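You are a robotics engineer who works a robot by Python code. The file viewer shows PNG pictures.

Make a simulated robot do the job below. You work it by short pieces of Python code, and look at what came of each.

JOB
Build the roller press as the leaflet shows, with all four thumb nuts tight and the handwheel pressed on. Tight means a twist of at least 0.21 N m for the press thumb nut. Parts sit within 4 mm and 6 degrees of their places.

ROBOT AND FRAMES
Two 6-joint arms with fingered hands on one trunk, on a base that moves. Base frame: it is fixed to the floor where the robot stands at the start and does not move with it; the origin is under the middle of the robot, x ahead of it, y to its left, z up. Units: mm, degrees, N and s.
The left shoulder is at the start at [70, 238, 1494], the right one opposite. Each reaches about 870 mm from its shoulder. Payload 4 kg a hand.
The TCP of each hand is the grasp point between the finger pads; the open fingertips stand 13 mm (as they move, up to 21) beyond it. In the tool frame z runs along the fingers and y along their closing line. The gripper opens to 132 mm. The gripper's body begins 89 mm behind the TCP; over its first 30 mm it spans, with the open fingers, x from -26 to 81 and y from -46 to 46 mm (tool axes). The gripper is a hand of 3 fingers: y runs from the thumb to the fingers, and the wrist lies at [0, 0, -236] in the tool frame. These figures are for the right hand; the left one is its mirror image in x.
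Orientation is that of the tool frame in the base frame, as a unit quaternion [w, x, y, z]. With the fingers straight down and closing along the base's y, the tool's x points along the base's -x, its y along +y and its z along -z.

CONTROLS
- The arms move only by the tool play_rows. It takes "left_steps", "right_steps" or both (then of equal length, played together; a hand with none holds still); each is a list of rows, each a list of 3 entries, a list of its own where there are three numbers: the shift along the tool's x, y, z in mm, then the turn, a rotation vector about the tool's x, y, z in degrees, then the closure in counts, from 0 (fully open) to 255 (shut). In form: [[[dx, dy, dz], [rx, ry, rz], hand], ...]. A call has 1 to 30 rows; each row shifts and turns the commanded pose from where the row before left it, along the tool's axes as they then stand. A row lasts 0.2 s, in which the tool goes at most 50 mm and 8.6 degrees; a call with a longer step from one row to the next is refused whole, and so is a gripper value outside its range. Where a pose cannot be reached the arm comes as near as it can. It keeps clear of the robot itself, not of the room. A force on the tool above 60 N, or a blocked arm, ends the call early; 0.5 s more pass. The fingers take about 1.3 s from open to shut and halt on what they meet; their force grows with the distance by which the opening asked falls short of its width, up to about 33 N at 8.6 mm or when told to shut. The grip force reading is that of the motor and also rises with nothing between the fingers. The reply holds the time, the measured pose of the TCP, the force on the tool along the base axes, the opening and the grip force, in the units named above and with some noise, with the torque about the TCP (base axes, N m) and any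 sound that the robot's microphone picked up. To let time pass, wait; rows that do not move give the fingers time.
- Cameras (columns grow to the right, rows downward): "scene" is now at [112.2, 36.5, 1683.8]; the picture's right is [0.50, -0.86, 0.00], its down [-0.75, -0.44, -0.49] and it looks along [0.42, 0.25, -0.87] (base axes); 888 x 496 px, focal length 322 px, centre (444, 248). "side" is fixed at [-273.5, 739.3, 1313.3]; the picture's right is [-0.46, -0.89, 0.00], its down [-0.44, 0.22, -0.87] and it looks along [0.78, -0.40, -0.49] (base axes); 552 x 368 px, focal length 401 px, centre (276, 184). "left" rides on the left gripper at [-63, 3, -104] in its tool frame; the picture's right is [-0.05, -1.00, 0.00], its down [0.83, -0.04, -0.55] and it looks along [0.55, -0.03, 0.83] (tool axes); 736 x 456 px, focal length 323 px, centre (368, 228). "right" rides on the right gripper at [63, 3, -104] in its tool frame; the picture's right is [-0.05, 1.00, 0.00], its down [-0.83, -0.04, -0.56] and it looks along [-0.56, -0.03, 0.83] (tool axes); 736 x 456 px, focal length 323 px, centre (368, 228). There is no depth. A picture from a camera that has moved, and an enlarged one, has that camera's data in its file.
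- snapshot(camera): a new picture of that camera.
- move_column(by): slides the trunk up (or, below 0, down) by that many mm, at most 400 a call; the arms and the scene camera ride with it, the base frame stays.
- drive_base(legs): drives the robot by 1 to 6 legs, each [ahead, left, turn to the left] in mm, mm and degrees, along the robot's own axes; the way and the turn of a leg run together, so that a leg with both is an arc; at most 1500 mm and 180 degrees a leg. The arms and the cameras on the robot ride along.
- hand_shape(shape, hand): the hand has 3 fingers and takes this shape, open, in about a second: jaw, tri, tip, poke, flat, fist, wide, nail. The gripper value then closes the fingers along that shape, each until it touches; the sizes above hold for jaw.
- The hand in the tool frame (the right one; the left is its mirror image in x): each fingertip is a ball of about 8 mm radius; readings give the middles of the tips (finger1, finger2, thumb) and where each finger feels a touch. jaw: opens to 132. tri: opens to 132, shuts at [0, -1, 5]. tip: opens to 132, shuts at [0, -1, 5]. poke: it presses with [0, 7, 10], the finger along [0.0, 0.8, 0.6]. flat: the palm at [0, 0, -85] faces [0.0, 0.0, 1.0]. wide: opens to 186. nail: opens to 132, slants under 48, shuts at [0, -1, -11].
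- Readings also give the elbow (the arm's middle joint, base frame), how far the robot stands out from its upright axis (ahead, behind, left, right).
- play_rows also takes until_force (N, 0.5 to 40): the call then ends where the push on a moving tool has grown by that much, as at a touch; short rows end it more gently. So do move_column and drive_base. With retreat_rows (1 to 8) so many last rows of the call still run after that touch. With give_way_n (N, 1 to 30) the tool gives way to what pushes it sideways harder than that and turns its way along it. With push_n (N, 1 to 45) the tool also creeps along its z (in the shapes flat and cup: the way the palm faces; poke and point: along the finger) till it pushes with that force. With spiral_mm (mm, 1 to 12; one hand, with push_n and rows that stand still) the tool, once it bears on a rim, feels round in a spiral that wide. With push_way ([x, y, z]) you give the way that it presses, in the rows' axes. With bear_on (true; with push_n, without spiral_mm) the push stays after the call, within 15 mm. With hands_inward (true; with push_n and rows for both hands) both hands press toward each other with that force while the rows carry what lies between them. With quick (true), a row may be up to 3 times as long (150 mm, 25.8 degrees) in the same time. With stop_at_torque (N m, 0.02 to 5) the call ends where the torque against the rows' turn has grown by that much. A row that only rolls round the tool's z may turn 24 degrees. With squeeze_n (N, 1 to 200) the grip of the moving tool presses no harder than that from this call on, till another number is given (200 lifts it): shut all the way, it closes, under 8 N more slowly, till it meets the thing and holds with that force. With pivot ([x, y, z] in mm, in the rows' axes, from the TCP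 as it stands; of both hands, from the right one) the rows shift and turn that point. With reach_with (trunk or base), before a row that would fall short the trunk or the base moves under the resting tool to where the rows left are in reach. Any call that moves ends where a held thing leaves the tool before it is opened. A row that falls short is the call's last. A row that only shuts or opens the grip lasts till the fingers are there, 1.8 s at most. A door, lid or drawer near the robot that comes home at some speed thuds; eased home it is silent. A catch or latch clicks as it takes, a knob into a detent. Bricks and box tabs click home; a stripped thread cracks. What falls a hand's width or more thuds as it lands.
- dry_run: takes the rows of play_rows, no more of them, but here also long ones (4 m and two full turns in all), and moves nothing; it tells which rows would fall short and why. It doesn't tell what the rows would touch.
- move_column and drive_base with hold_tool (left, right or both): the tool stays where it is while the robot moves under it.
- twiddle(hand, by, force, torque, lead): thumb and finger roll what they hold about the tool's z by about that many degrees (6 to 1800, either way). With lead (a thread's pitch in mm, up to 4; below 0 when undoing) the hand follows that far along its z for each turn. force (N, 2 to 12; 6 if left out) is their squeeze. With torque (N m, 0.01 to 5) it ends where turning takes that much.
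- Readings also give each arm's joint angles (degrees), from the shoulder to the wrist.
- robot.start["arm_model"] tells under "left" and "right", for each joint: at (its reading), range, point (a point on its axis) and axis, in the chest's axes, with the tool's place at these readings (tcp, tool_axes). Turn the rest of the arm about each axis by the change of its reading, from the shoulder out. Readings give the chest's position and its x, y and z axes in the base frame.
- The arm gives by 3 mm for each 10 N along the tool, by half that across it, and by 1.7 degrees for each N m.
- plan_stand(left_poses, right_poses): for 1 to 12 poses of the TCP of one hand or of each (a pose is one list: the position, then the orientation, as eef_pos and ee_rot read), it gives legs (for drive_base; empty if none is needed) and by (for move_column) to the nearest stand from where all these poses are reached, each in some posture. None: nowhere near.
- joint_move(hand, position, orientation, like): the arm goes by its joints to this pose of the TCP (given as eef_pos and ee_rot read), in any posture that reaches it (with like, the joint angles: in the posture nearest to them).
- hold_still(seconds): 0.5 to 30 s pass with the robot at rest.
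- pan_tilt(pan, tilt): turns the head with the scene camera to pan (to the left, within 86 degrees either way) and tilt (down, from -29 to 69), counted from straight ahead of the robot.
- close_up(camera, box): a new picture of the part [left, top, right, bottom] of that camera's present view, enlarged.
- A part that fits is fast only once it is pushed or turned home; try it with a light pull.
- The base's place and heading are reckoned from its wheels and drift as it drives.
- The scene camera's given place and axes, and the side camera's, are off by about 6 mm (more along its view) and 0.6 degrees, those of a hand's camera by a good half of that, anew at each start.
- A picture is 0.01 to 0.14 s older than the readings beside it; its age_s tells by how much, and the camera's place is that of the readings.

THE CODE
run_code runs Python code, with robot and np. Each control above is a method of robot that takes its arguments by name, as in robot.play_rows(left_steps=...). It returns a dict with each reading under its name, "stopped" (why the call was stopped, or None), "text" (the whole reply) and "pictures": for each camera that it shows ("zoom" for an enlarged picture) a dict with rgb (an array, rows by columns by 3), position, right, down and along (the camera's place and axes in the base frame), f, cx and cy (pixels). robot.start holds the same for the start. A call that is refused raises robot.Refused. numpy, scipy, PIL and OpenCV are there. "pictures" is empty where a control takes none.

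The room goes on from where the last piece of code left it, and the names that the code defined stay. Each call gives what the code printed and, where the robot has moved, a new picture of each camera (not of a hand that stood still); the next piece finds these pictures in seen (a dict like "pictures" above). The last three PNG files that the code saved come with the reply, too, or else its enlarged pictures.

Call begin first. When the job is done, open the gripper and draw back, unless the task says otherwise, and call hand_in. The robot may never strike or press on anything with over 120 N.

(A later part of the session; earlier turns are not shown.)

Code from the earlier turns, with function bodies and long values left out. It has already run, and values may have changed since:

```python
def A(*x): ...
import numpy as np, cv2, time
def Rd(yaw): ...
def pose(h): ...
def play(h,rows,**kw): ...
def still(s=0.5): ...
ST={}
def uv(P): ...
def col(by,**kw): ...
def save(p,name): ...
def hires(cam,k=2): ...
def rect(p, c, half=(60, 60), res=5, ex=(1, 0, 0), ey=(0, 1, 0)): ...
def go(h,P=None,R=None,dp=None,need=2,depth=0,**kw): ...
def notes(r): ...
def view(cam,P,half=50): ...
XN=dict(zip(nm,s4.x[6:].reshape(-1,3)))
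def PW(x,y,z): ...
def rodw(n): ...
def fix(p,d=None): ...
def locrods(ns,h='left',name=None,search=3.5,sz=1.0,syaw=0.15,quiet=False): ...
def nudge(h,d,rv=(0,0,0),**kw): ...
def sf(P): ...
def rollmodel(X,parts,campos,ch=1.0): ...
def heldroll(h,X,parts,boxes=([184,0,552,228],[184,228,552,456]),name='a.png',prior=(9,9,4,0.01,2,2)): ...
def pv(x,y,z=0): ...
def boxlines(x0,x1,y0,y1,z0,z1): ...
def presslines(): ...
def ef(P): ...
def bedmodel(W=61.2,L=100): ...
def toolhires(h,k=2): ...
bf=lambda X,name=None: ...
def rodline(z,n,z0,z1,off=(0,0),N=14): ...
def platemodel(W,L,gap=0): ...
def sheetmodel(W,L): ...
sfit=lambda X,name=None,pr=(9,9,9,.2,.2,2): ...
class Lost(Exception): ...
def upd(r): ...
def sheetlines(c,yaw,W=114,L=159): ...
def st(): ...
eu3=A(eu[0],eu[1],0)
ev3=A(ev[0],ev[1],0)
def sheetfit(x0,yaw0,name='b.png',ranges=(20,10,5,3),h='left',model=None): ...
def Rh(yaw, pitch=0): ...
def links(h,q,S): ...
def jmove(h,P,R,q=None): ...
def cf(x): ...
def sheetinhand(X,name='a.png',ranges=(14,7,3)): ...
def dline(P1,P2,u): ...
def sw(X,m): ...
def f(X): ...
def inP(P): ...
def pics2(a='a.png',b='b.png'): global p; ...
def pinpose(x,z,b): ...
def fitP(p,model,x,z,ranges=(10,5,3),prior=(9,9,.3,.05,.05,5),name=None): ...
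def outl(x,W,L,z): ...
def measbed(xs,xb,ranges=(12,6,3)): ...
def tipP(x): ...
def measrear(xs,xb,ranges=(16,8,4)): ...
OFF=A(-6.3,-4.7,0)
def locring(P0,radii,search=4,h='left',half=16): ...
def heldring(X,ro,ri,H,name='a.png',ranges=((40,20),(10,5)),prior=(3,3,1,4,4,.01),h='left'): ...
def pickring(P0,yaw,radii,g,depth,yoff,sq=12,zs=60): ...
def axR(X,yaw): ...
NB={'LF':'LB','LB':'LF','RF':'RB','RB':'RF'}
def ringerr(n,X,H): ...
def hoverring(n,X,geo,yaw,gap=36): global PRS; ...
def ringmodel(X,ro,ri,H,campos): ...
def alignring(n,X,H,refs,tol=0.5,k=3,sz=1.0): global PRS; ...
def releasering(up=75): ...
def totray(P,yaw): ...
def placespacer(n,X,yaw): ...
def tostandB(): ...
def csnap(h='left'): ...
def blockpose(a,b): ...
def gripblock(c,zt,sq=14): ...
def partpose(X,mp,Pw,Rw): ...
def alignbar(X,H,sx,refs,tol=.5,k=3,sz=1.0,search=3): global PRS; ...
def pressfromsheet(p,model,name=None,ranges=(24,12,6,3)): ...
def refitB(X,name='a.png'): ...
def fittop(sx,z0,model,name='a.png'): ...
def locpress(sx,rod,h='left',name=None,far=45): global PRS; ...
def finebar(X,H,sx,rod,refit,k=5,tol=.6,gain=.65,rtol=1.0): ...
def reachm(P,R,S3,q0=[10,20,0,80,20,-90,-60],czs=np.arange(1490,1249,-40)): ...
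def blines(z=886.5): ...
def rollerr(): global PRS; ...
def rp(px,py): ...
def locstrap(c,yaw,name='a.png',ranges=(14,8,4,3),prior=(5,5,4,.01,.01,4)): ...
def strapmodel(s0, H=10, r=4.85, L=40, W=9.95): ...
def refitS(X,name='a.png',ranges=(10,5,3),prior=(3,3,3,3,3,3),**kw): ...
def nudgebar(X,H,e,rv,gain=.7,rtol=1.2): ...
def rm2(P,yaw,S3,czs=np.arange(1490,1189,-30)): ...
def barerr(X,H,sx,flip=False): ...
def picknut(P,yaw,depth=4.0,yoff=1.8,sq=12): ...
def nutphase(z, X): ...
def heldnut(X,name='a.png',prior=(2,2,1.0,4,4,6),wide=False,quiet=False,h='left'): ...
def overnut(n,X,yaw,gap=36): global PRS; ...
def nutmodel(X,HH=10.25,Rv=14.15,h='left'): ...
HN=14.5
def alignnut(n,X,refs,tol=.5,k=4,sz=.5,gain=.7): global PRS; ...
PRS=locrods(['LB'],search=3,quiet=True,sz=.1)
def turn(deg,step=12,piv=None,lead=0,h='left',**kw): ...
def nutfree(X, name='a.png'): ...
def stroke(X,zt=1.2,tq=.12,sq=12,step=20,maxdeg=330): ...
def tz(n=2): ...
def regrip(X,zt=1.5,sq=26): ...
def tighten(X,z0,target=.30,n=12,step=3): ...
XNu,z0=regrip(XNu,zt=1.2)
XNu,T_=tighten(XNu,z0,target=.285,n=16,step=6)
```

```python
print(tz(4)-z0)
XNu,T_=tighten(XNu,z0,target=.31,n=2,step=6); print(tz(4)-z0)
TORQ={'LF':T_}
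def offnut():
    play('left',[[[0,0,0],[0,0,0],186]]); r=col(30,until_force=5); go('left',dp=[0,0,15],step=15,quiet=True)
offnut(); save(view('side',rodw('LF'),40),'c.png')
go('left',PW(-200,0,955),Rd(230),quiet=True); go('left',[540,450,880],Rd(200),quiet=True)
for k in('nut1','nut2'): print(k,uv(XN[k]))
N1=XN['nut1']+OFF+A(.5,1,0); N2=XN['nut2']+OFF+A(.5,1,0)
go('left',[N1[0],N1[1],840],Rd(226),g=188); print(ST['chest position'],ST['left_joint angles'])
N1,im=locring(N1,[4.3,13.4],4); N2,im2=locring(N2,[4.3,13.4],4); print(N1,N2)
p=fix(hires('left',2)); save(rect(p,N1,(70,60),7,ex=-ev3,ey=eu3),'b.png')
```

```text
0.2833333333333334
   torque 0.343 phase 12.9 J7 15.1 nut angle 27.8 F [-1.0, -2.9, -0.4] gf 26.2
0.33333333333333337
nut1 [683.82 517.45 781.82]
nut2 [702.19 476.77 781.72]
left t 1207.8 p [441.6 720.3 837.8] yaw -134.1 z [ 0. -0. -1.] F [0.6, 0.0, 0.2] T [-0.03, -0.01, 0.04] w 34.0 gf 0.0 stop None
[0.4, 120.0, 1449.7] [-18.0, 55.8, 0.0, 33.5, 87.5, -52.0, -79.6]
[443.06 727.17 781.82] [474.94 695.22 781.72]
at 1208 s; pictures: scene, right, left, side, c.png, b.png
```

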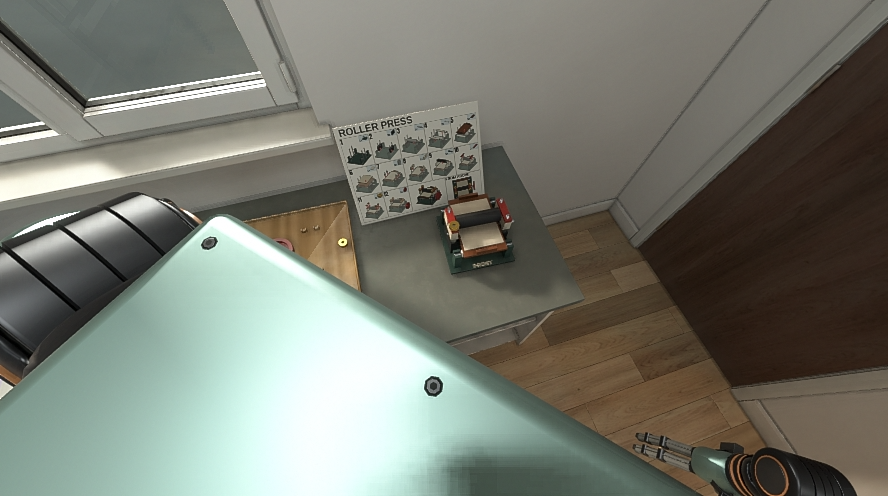

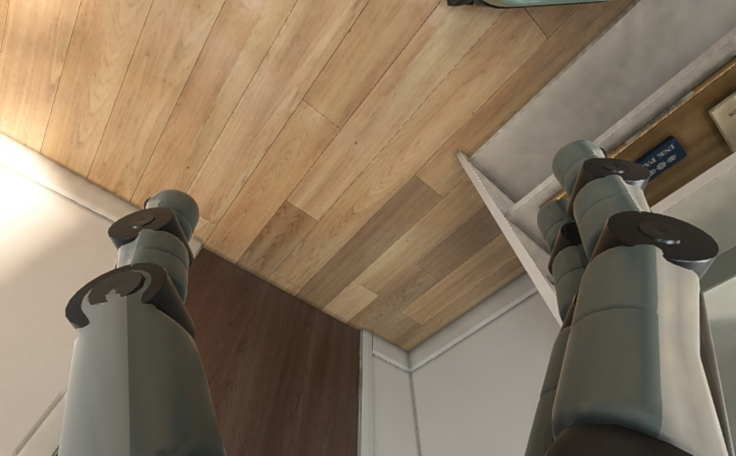

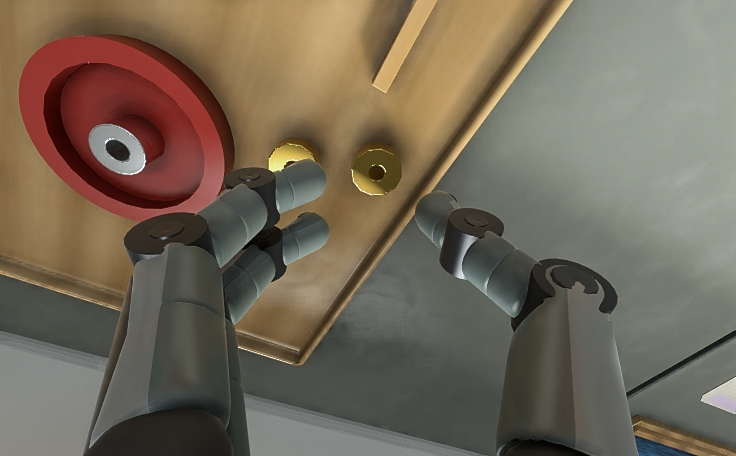

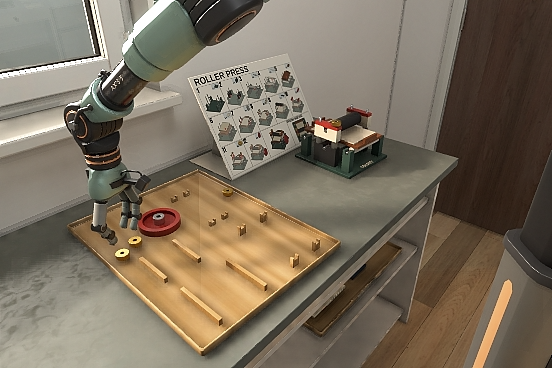

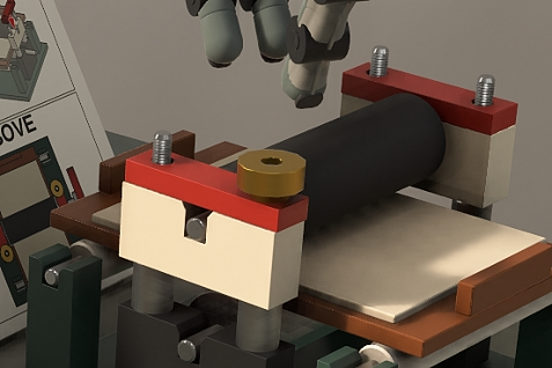

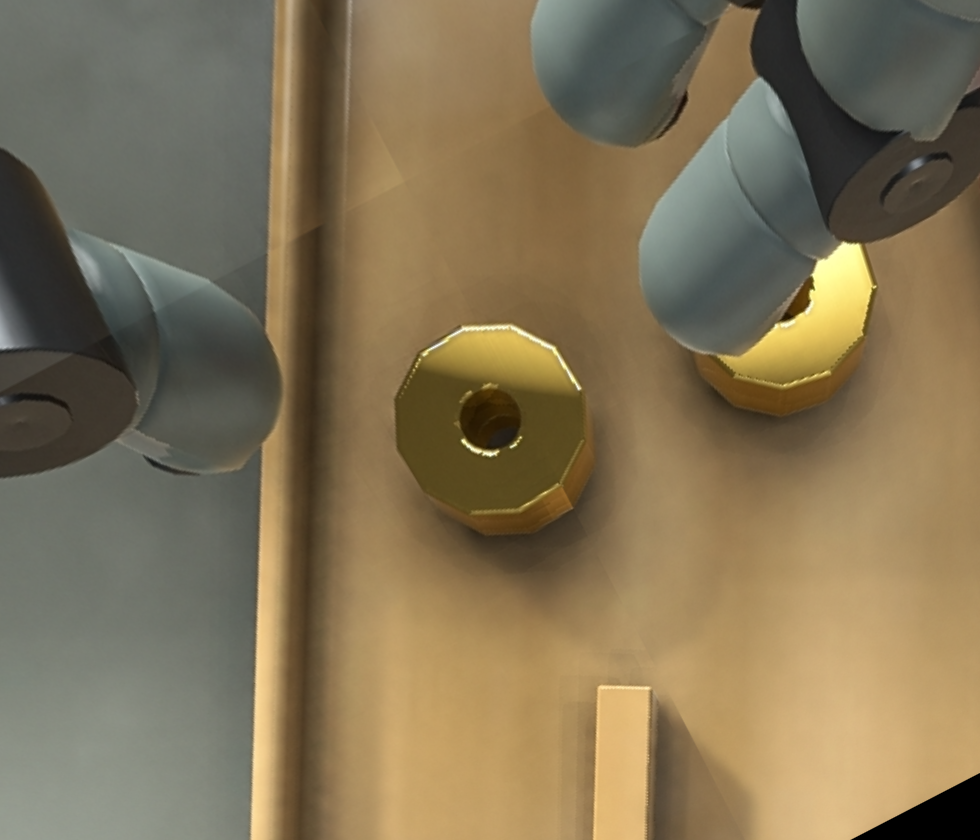

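```python
print('top tq',TORQ)
go('left',N1+A(0,0,50)-Rd(292)@A(0,1.8,0),Rd(292)); print(ST['chest position'],ST['left_joint angles'])
N1,im=locring(N1,[4.3,13.4],3); print(N1)
XNu=picknut(N1,292,depth=3.5); print(XNu)
if XNu is not None:
    XNu=heldnut(XNu,prior=(2,2,1,.5,.5,6),wide=True,name='b.png'); col(25); XNu=heldnut(XNu,prior=(2,2,.5,3,3,6)); st()
```

```text
top tq {'LF': 0.3433333333333333}
left t 1210.1 p [442.6 727.2 833.8] yaw -67.7 z [ 0.  0. -1.] F [-0.7, 0.3, -0.5] T [0.0, 0.0, -0.01] w 34.0 gf 0.1 stop None
[0.6, 120.1, 1449.7] [-12.6, 54.6, 0.0, 26.9, 85.7, -52.9, -17.6]
[443.29 727.64 781.82]
left t 1210.8 p [442.1 727.1 833.6] yaw -68.0 z [ 0.  0. -1.] F [-1.2, 0.5, -0.6] T [0.01, -0.03, 0.0] w 29.6 gf 0.1 stop None
err [-0.59 -0.8   0.  ]
  t 1215.3 w 31.5 gf 0.1 z 783.3 F [-0.6, 0.2, 1.0] tips [[-12.0, 22.9, 4.6], [11.7, 24.3, 4.8], [0.3, -24.9, 4.1]] touch None
  t 1217.1 w 19.1 gf 10.5 z 783.1 F [0.6, 0.3, 0.3] tips [[-11.9, 15.3, 6.1], [12.0, 17.6, 4.9], [-0.3, -18.8, 4.1]] touch [[-7.9, 11.5, 5.0], [8.0, 13.1, 5.0], [2.0, -11.6, 4.4]]
[-2.84  1.09  1.28  0.    0.    0.  ]
fit [  0.06   1.01   1.2    0.25  -2.28 -15.74] med res 0.45 62
fit [ 0.01  1.28  0.95  0.66 -2.24 14.8 ] med res 0.46 62
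  t 1218.1 w 19.4 gf 12.1 z 807.5 F [-0.2, 1.1, -0.7] tips [[-11.9, 15.3, 6.1], [12.0, 17.4, 5.0], [-0.5, -18.2, 2.9]] touch [[-7.4, 10.8, 4.9], [7.4, 13.2, 5.3], [1.1, -12.3, 3.8]]
at 1218 s; pictures: scene, right, left, side, b.png, a.png
```

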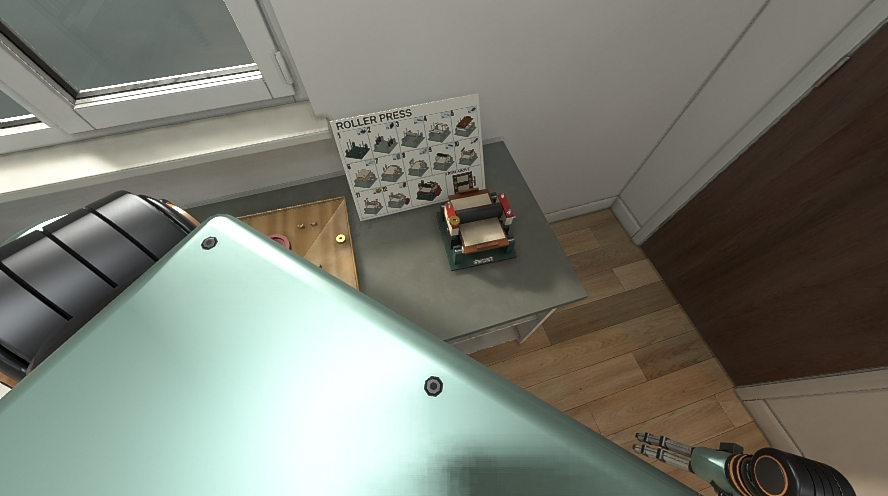

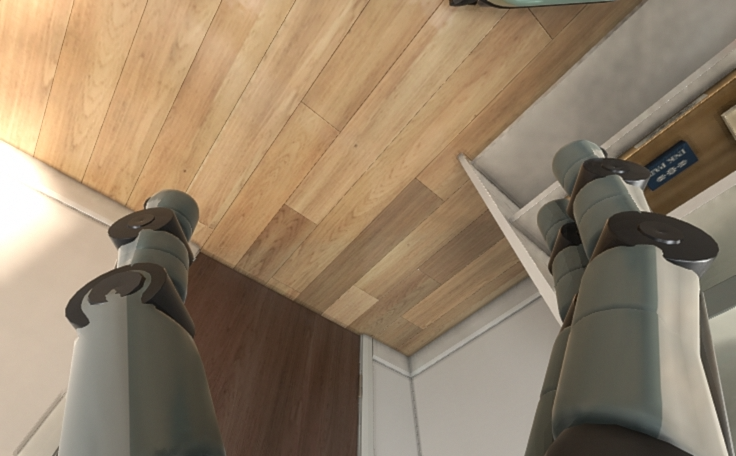

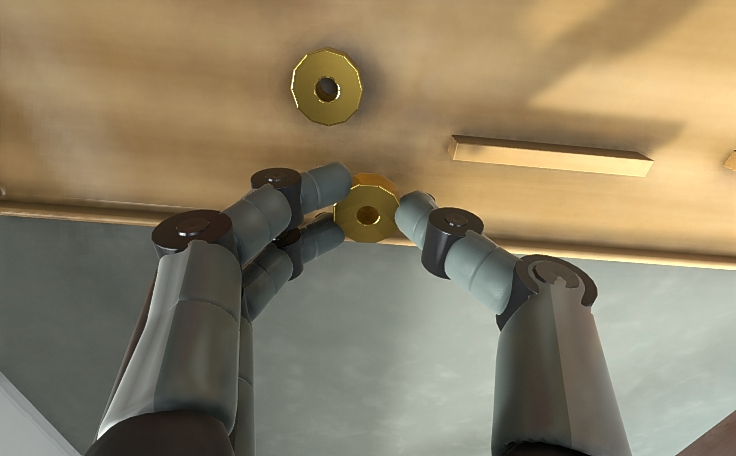

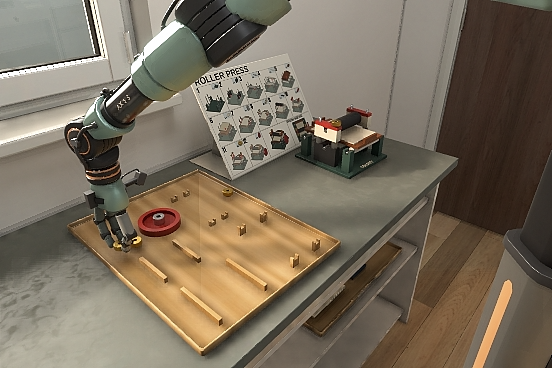

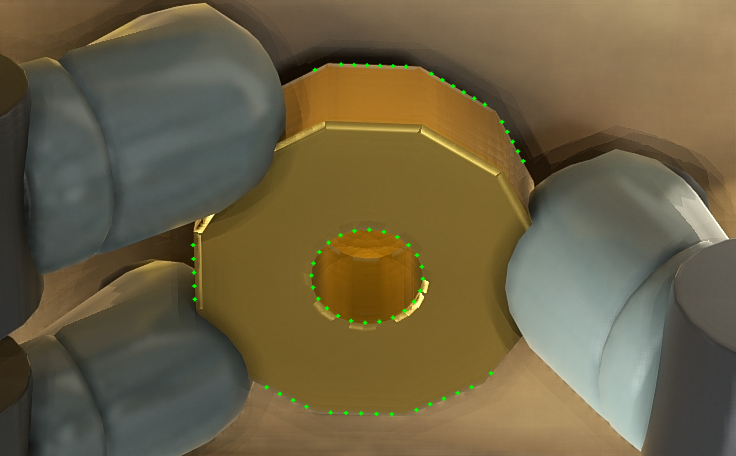

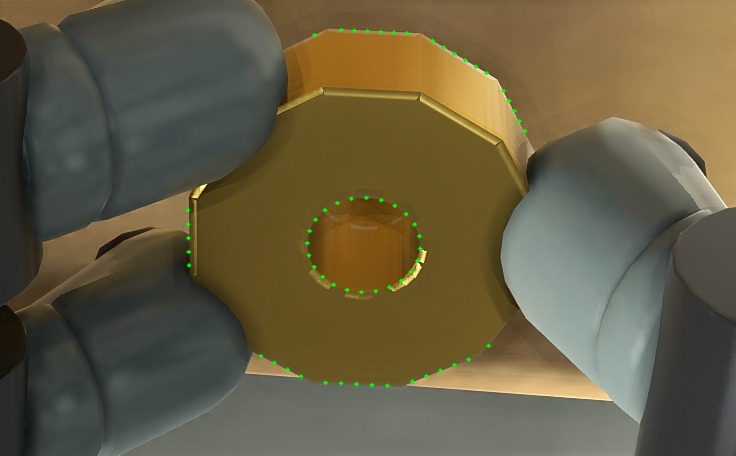

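```python
col(35); go('left',[520,500,870],Rd(250),quiet=True); go('left',PW(-200,10,955),Rd(200),quiet=True)
XNu=heldnut(XNu,prior=(2,2,.5,3,3,6)); XNu=overnut('LB',XNu,198); e=ringerr('LB',XNu,HN)
```

```text
fit [  0.51   1.17   1.92  -0.76  -0.87 -12.96] med res 0.52 56
left t 1225.7 p [640.8 126.7 961.9] yaw -162.2 z [-0. -0. -1.] F [0.4, 0.1, -1.0] T [0.01, -0.02, -0.01] w 19.4 gf 11.7 stop None
fit [ -0.06   1.13   0.96   0.42  -0.63 -14.9 ] med res 0.41 61
press [635.19  42.12 908.58  17.7 ] shift [-2.42 -1.69  0.05 -0.02] res [ 0.1 -0.  -0.1  0.   0.  -0.2]
[1.3, 117.8, 1459.1] [30.3, 5.9, 0.0, 65.0, 5.3, -95.3, -48.8]
  err [ -2.4   -1.61 -37.87] axis [-0.02 -0.   -1.  ]
at 1226 s; pictures: scene, right, left, side, a.png, b.png, c.png
```

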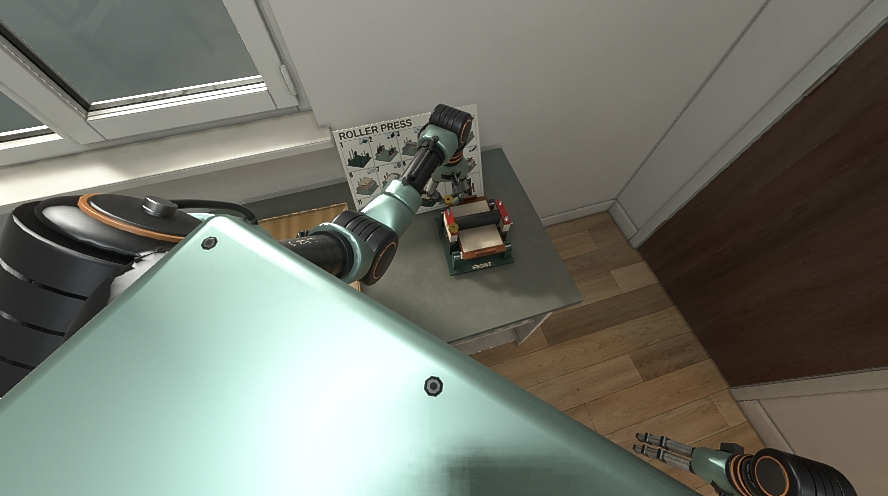

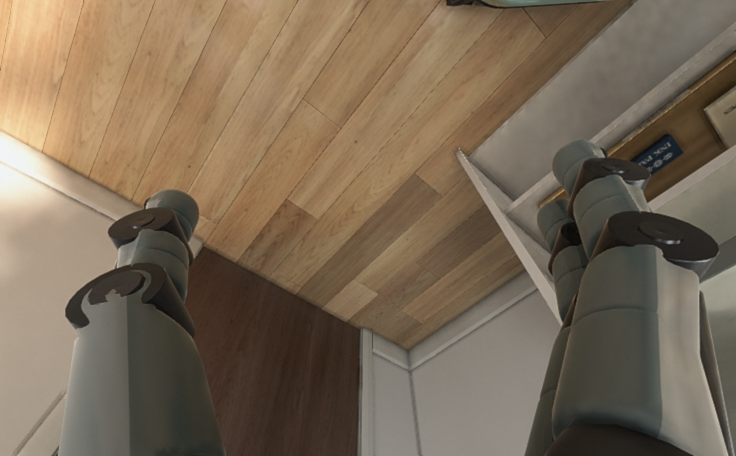

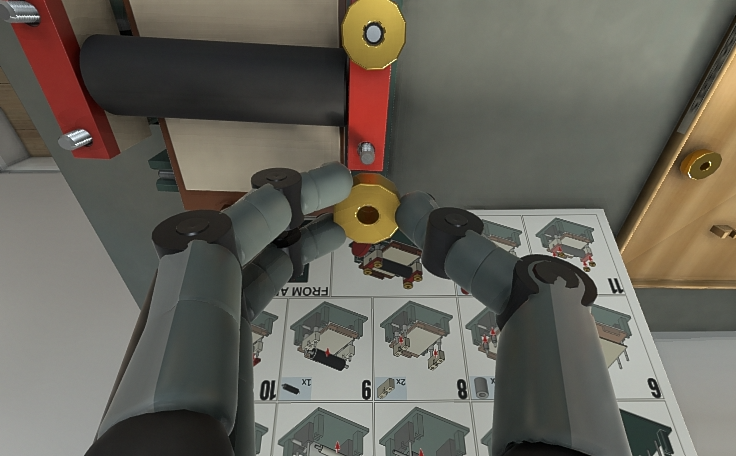

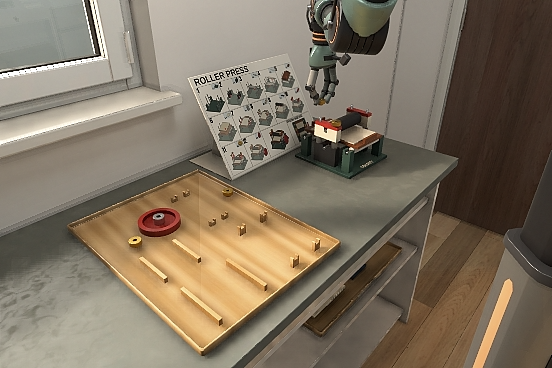

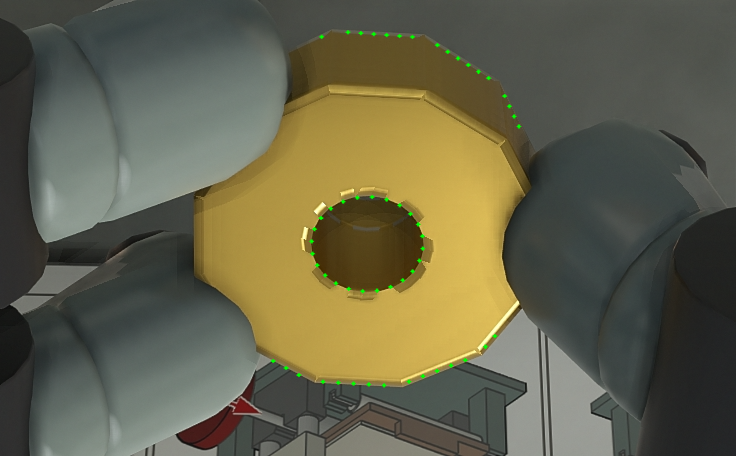

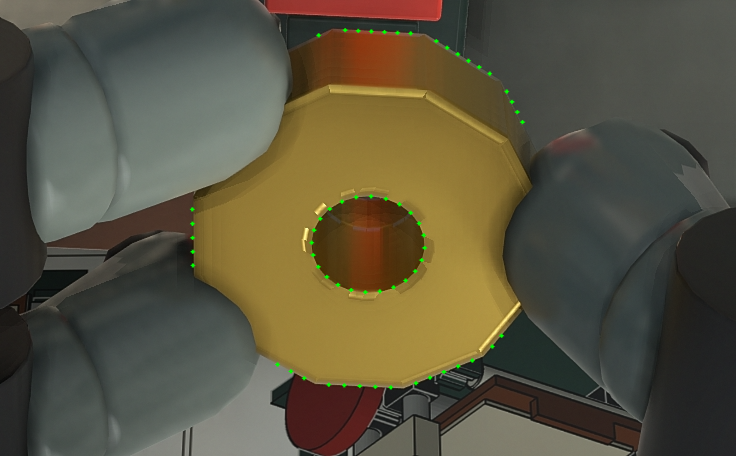

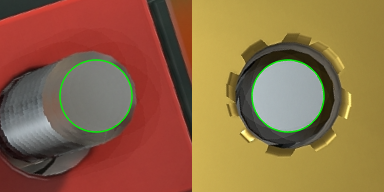

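```python
def setnut(n,X):
    global PRS
    e=alignnut(n,X,[n,NB[n]],tol=.9,k=2)
    r=col(e[2]+3,until_force=3)
    if r['stopped']: print('early touch'); return X,False
    X=heldnut(X,prior=(2,2,.5,3,3,6)); e=alignnut(n,X,[NB[n]],sz=.1)
    if np.hypot(e[0],e[1])>.9: return X,False
    r=col(-13,until_force=2.5); st(); X=heldnut(X,prior=(2,2,.5,3,3,6)); PRS=locrods([NB[n]],search=3,quiet=True,sz=.1); e=ringerr(n,X,HN)
    return X,e[2]>3.5
XNu,ok=setnut('LB',XNu); print(ok)
if ok:
    r=turn(ST['left_joint angles'][6]+163,step=15,piv=(XNu[0]*.5,XNu[1],0),push_n=2.5,stop_at_torque=0.12); XNu=heldnut(XNu,prior=(2,2,.5,3,3,6))
save(view('side',rodw('LB'),30),'b.png')
```

```text
err [ -2.42  -1.61 -37.76] axis [-0.02 -0.   -1.  ]
  err [ -0.38  -0.78 -37.32] axis [-0.02 -0.   -1.  ]
fit [  0.02   1.13   1.03   0.3   -1.41 -14.29] med res 0.37 61
  err [-0.13 -1.05 -3.94] axis [-0.03 -0.01 -1.  ]
  err [ 0.09 -1.1  -3.84] axis [-0.03 -0.01 -1.  ]
  err [ 0.49 -0.24 -4.84] axis [-0.03 -0.01 -1.  ]
  err [ 0.37  0.09 -4.94] axis [-0.03 -0.01 -1.  ]
  >> stopped: the force on the tool changed by as much as was asked; the commanded pose is now the measured one
  t 1231.7 w 19.4 gf 12.5 z 918.1 F [0.6, -0.1, 0.9] tips [[-12.3, 15.5, 3.4], [12.0, 17.4, 5.0], [0.1, -17.4, 3.4]] touch [[-8.0, 10.4, 3.4], [6.5, 13.1, 5.1], [1.3, -12.6, 3.8]]
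fit [ -0.17   1.02   0.92  -0.33  -0.92 -14.14] med res 0.45 61
  err [0.44 0.26 5.44] axis [-0.02 -0.01 -1.  ]
True
  turn t 1233.8 P [-74.3  30.7 918.5] yaw 83 J7 -163.2 F [0.0, 1.1, 2.6] T [0.02, 0.08, 0.01] w 19.4 stop None
fit [ -0.44   0.86   0.74  -0.52  -0.83 -14.24] med res 0.43 61
at 1234 s; pictures: scene, right, left, side, c.png, a.png, b.png
```

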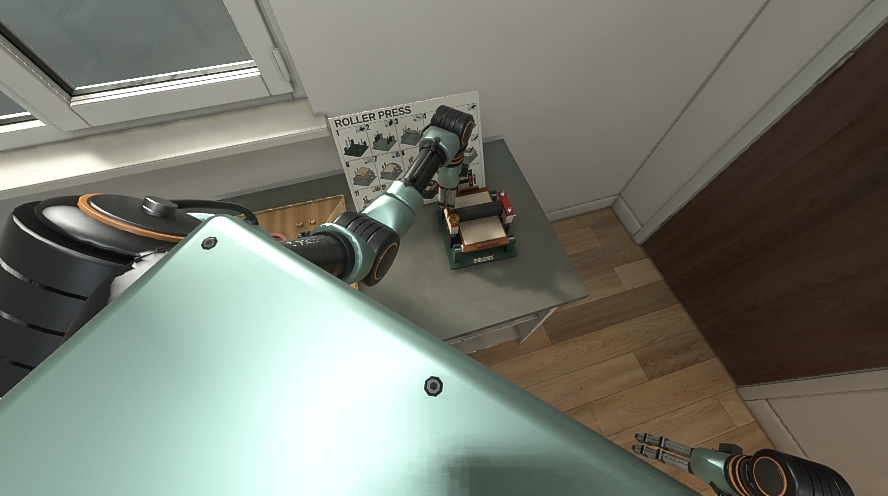

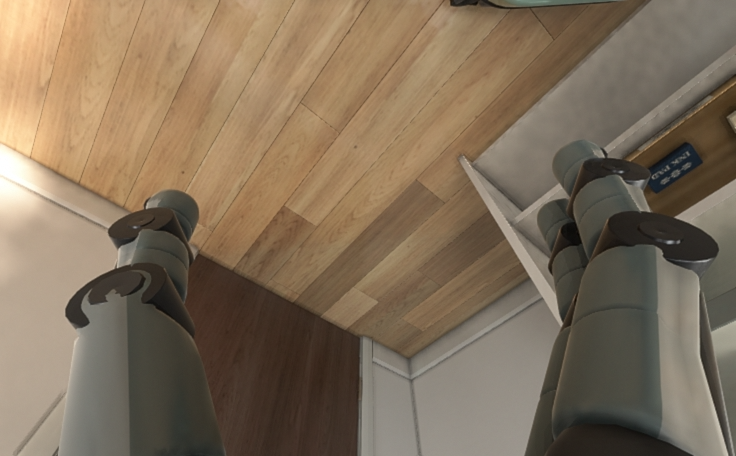

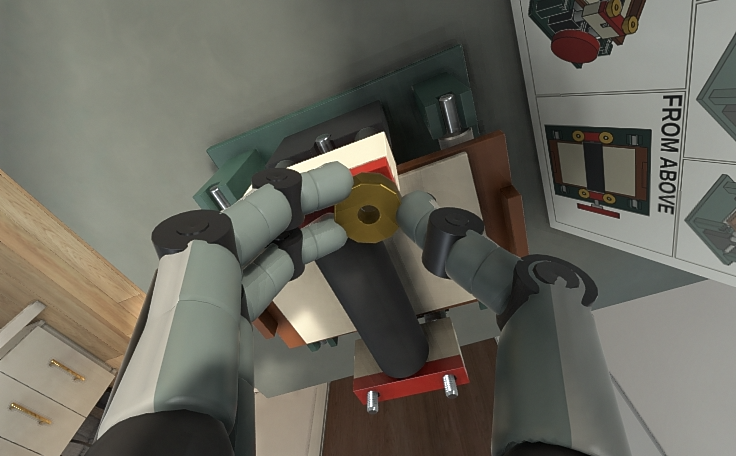

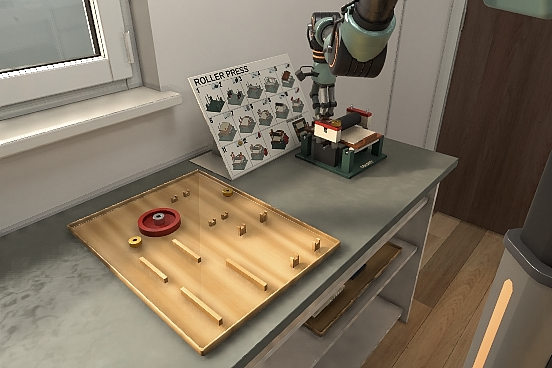

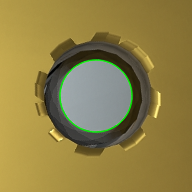

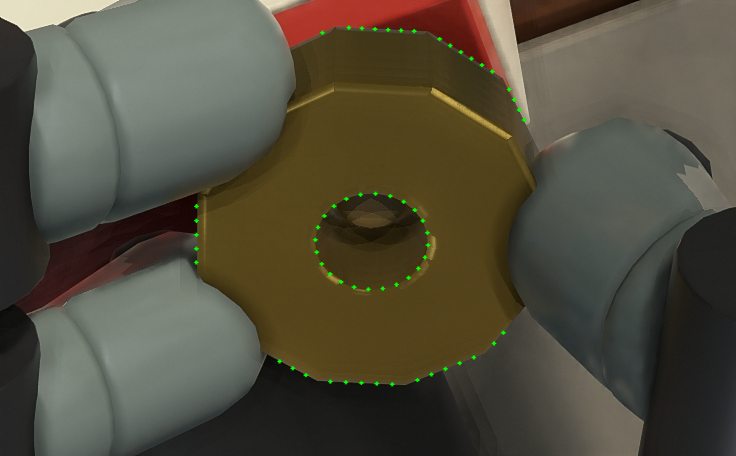

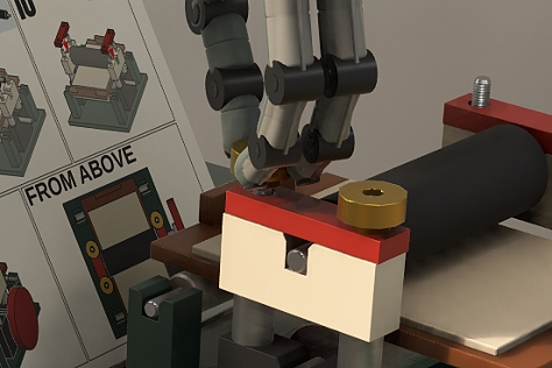

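```python
def stroke(X,zt=1.2,tq=.12,sq=14,step=20,maxdeg=330):
    grip0=play('left',[[[0,0,0],[0,0,0],190]]); notes(grip0)
    j7=ST['left_joint angles'][6]; r=turn(-(164-j7),step=23.5,piv=(-.3,1.0,0))
    if r['stopped']: return X,r
    X=nutfree(A(0,1,X[2],0,0,0)); d=A(X[0]+.3,X[1]-1.0,X[2]-zt); print('  nut in tool',X.round(2))
    if np.hypot(d[0],d[1])>.9 or abs(d[2])>1.0:
        t,R=pose('left'); nudge('left',R@(d*.7)); X=nutfree(np.r_[X[:3]-d*.7,0,0,0]); print('  nut in tool',X.round(2))
    r=play('left',[[[0,0,0],[0,0,0],255]]*2,squeeze_n=sq); notes(r)
    r=turn(min(maxdeg,ST['left_joint angles'][6]+163),step=step,piv=(X[0]*.5,X[1],0),push_n=1.5,stop_at_torque=tq)
    X=heldnut(X,prior=(2,2,1,1,1,6),name='b.png'); t,R=pose('left'); print('  top z %.1f'%inP(t+R@X[:3])[2])
    return X,r
for i in range(3):
    XNu,r=stroke(XNu)
    if r['stopped']: break
st(); save(view('side',rodw('LB'),30),'c.png')
```

```text
turn t 1239.0 P [-75.5  29.  919.4] yaw 51 J7 164.4 F [0.0, 0.0, -0.1] T [0.0, 0.04, 0.0] w 34.9 stop None
  nut in tool [-1.75  0.68  1.   -0.19 -0.45 13.08]
  nut in tool [-0.71  0.38  1.34 -0.19 -0.42 13.24]
  turn t 1245.3 P [-75.4  30.2 916.5] yaw 83 J7 -163.3 F [-1.0, -0.3, 1.5] T [0.0, 0.08, 0.05] w 18.1 stop None
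fit [-0.29  0.48  0.63 -0.46 -0.72 10.22] med res 0.48 60
  top z 915.8
  turn t 1249.8 P [-75.5  29.4 916.9] yaw 51 J7 164.3 F [0.2, 0.7, 0.6] T [0.0, 0.02, 0.02] w 33.8 stop None
  nut in tool [-0.51  0.37 -0.39  0.01 -0.51  7.5 ]
  nut in tool [-0.24  0.84  1.13 -0.08 -0.56  7.69]
  turn t 1256.7 P [-75.3  30.1 915.3] yaw 84 J7 -162.9 F [0.7, -0.4, 1.9] T [-0.02, 0.04, 0.04] w 18.5 stop None
fit [-0.37  1.16  0.81 -0.18 -0.66  2.56] med res 0.43 59
  top z 914.5
  turn t 1261.0 P [-78.4  28.9 916.4] yaw 50 J7 163.7 F [-1.5, -0.2, 1.3] T [0.0, -0.02, 0.01] w 32.6 stop None
  nut in tool [-0.62 -1.09 -0.04 -0.02 -0.55 -1.35]
  nut in tool [-0.09  0.68  0.85 -0.03 -0.6  -1.03]
  turn t 1267.4 P [-76.1  29.4 914.9] yaw 84 J7 -162.9 F [-0.6, 0.4, 0.0] T [0.01, 0.06, 0.05] w 19.6 stop None
fit [ 0.1   0.25  0.51  0.02 -0.67 -5.07] med res 0.43 58
  top z 914.4
  t 1267.4 w 19.6 gf 13.9 z 913.8 F [-0.6, 0.4, 0.0] tips [[-11.8, 15.0, 5.2], [11.1, 15.4, 5.0], [-0.4, -20.4, 4.3]] touch [[-8.2, 10.6, 4.9], [8.5, 9.8, 5.0], [-0.7, -14.2, 4.0]]
at 1267 s; pictures: scene, left, side, a.png, b.png, c.png
```

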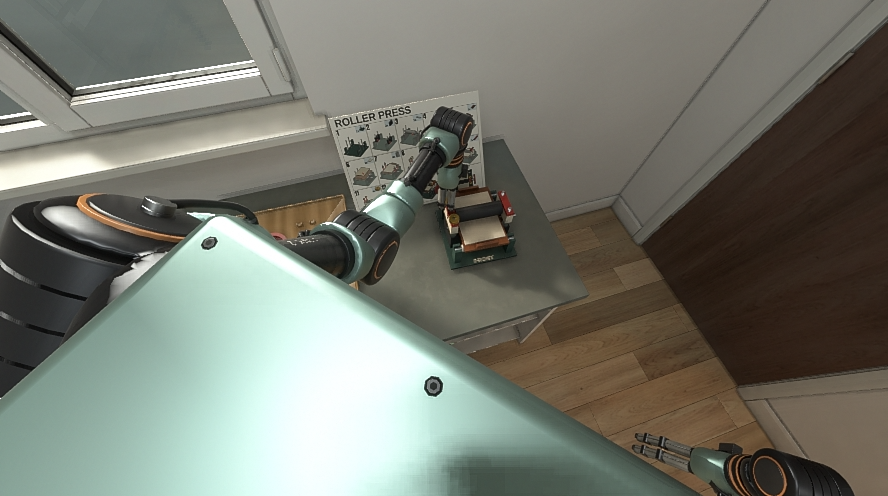

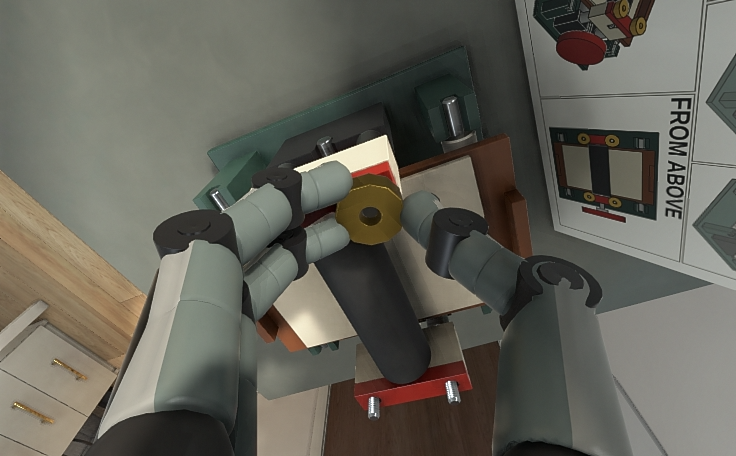

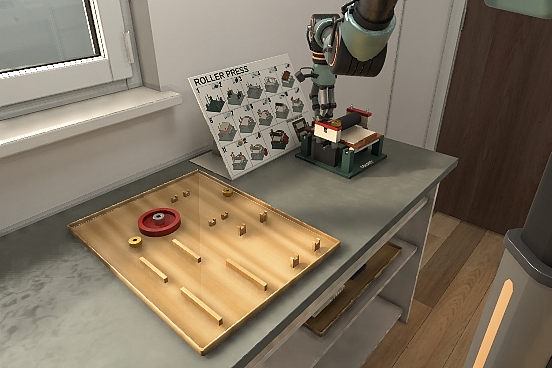

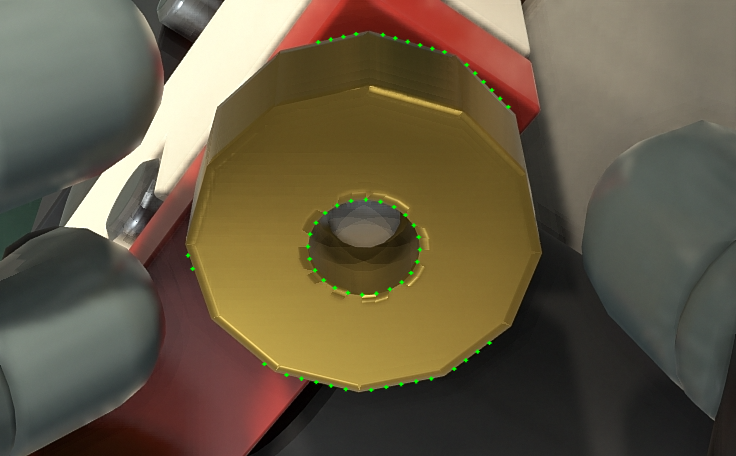

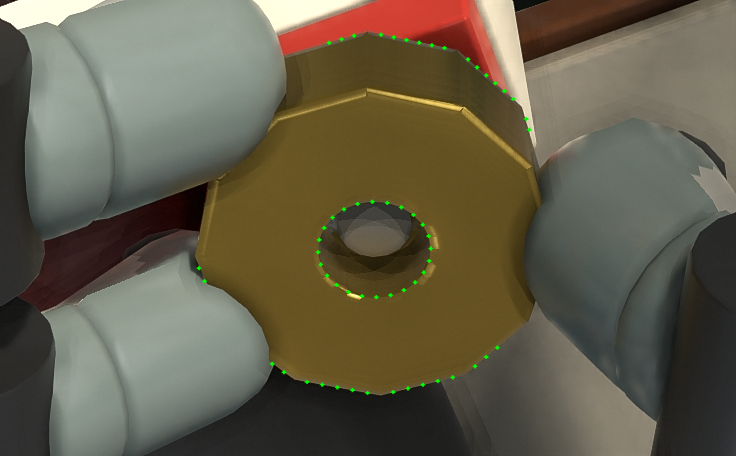

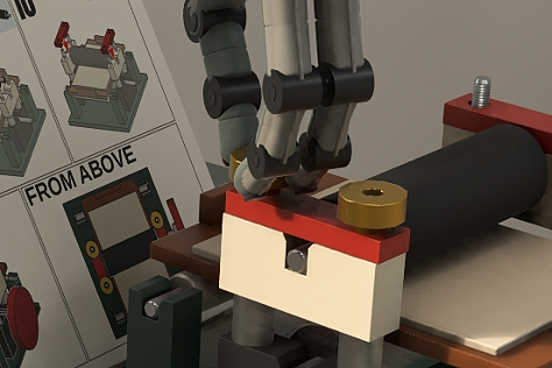

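```python
for i in range(4):
    XNu,r=stroke(XNu,zt=1.4)
    if r['stopped']: break
st()
def finish(X,n):
    play('left',[[[0,0,0],[0,0,0],190]]); j7=ST['left_joint angles'][6]
    if j7<40: turn(-(60-j7),step=23,piv=(-.3,1,0))
    X,z0=regrip(X,zt=1.3)
    X,T_=tighten(X,z0,target=.245,n=16,step=8)
    if T_<.29: X,T_=tighten(X,z0,target=.295,n=10,step=4)
    TORQ[n]=tz(4)-z0; print(TORQ); return X,z0
if r['stopped'] and 'torque' in r['stopped']: XNu,z0=finish(XNu,'LB')
save(view('side',rodw('LB'),30),'c.png')
```

```text
turn t 1271.8 P [-78.1  31.3 914.1] yaw 51 J7 164.4 F [-0.5, 0.5, 0.6] T [0.0, -0.06, 0.01] w 33.2 stop None
  nut in tool [ 0.43  0.42  0.51 -0.04 -0.57 -8.59]
  nut in tool [-0.48  0.19  0.3  -0.03 -0.6  -8.42]
  turn t 1277.8 P [-76.2  29.9 912.9] yaw 83 J7 -163.3 F [-1.9, 1.9, 2.2] T [0.02, 0.08, 0.03] w 19.2 stop None
fit [-0.96  0.5  -0.32 -0.28 -0.63 -6.07] med res 0.10 57
  top z 913.2
  turn t 1282.2 P [-75.3  29.5 911.7] yaw 51 J7 164.0 F [0.4, 0.8, 0.2] T [0.03, -0.01, -0.01] w 34.4 stop None
  nut in tool [-1.91  0.86 -1.8  -0.03 -0.7  -9.24]
  nut in tool [-1.01  1.76  1.48 -0.1  -0.66 -9.05]
  >> stopped in row 7 (left hand): the torque grew by the amount asked; the commanded pose is now the measured one
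  turn t 1286.2 P [-76.8  27.8 912.4] yaw 298 J7 51.8 F [1.3, 0.1, 0.1] T [0.01, -0.03, -0.02] w 19.6 stop stopped in row 7 (left hand): the torque grew by the amount asked; the commanded pose is now the measured one
fit [-1.08  1.69  0.38 -0.57 -1.39 -8.94] med res 0.11 58
  top z 912.0
  t 1286.2 w 19.6 gf 13.9 z 911.3 F [1.3, 0.1, 0.1] tips [[-11.6, 16.8, 5.3], [11.9, 16.2, 4.5], [-0.1, -17.3, 3.6]] touch [[-8.4, 12.2, 4.3], [7.2, 11.4, 4.6], [-0.2, -10.9, 3.3]]
  nut in tool [-1.65  1.91  0.38 -0.32 -1.24 -9.16]
  nut in tool [-0.69  1.49  1.34 -0.37 -1.13 -9.13]
  t 1291.5 w 18.8 gf 18.2 z 911.6 F [0.6, 0.2, -0.1] tips [[-12.3, 16.4, 4.9], [12.4, 16.7, 4.8], [0.5, -17.3, 2.6]] touch [[-7.6, 11.7, 5.0], [7.8, 12.2, 5.1], [0.2, -11.9, 2.6]]
fit [-0.49  1.69  1.   -0.63 -1.51 -8.92] med res 0.21 58
zero 0.0
   torque 0.200 phase -12.1 J7 44.1 nut angle 3.8 F [0.1, -0.7, -0.1] gf 26.1
   torque 0.235 phase -12.9 J7 36.2 nut angle 10.9 F [-1.9, -0.1, -0.4] gf 26.3
   torque 0.255 phase -13.5 J7 28.4 nut angle 18.1 F [-2.7, -0.1, 0.3] gf 25.7
   torque 0.240 phase -13.8 J7 24.1 nut angle 22.1 F [-2.6, -1.7, -0.4] gf 25.8
   torque 0.305 phase -14.0 J7 20.3 nut angle 25.7 F [-2.0, -1.9, -0.2] gf 26.2
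{'LF': 0.3433333333333333, 'LB': 0.28500000000000003}
at 1301 s; pictures: scene, left, side, a.png, b.png, c.png
```

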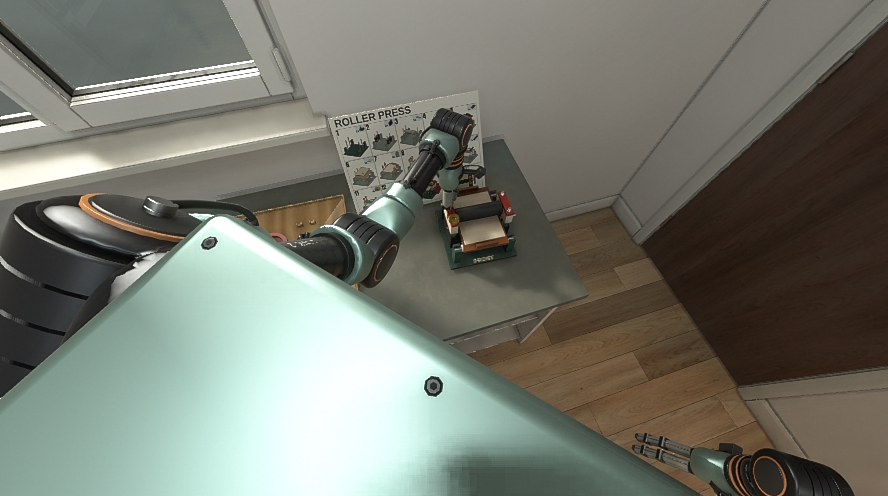

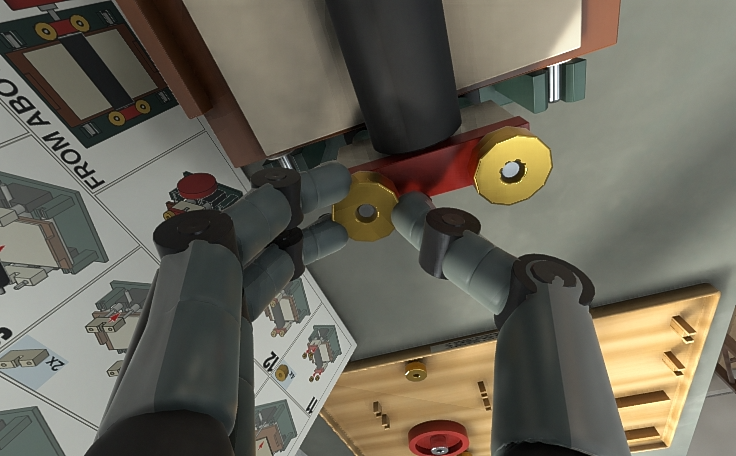

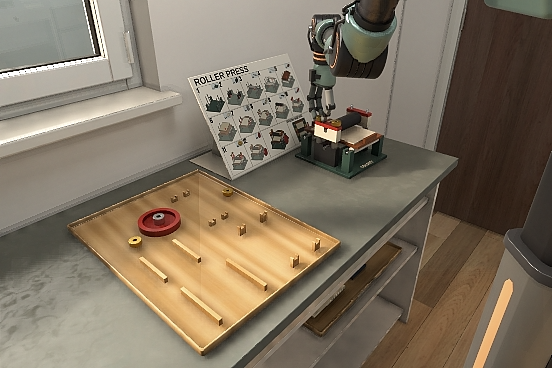

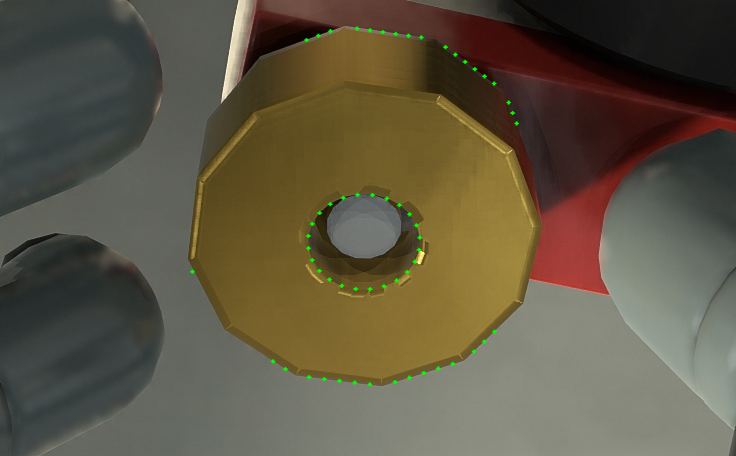

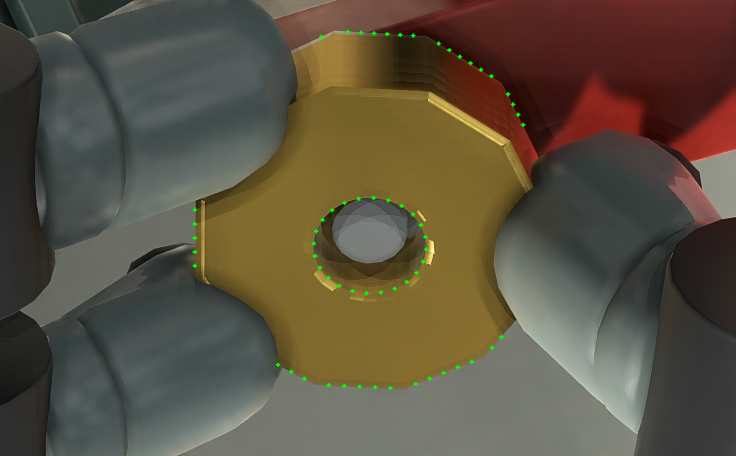

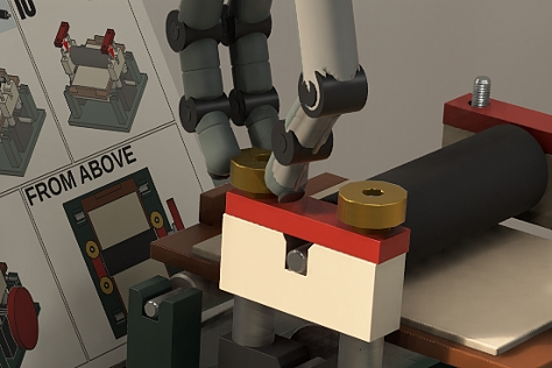

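```python
XNu,T_=tighten(XNu,z0,target=.315,n=4,step=4); TORQ['LB']=tz(4)-z0; print(TORQ)
def tonut(n,yaw):
    global PRS
    Rt=Rd(yaw); T=rodw(n)+A(0,0,40)-Rt@A(-.3,1,0)
    go('left',T,Rt,g=188,quiet=True)
    P=rodw(n)+A(0,0,2.8); P,im=locring(P,[4.35,13.5],4); t,R=pose('left'); e=P-(t+R@A(-.3,1,0)); print('  e',e)
    nudge('left',A(e[0],e[1],0)*.85); t,R=pose('left')
    r=col(P[2]+10-t[2],until_force=3); t,R=pose('left'); X=nutfree(np.r_[R.T@(P-t),0,0,0]); print('  ',X.round(2))
    d=A(X[0]+.3,X[1]-1,0)
    if np.linalg.norm(d)>1.2: nudge('left',R@d*.7)
    r=col(-(X[2]-1.5),until_force=3); st(); X[:3]=(-.3,1,1.5); return X,r
play('left',[[[0,0,0],[0,0,0],188]]); col(32,until_force=5)
XNu,r=tonut('LF',300)
```

```text
torque 0.275 phase -14.6 J7 16.0 nut angle 29.4 F [-2.7, -2.1, 0.5] gf 26.0
   torque 0.300 phase -14.9 J7 12.2 nut angle 2.9 F [-1.9, -2.1, -0.5] gf 26.0
   torque 0.335 phase -15.4 J7 8.5 nut angle 6.1 F [-2.6, 0.0, 0.4] gf 26.1
{'LF': 0.3433333333333333, 'LB': 0.3}
  e [  1.08   0.21 -37.67]
   [-0.65  0.34  9.98 -0.15 -1.34 -8.53]
  t 1317.6 w 35.3 gf 0.1 z 913.3 F [-0.3, 0.0, 0.1] tips [[-11.7, 25.9, 4.9], [12.6, 25.6, 4.1], [-0.2, -26.4, 3.6]] touch None
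at 1318 s; pictures: scene, left, side, b.png, a.png
```

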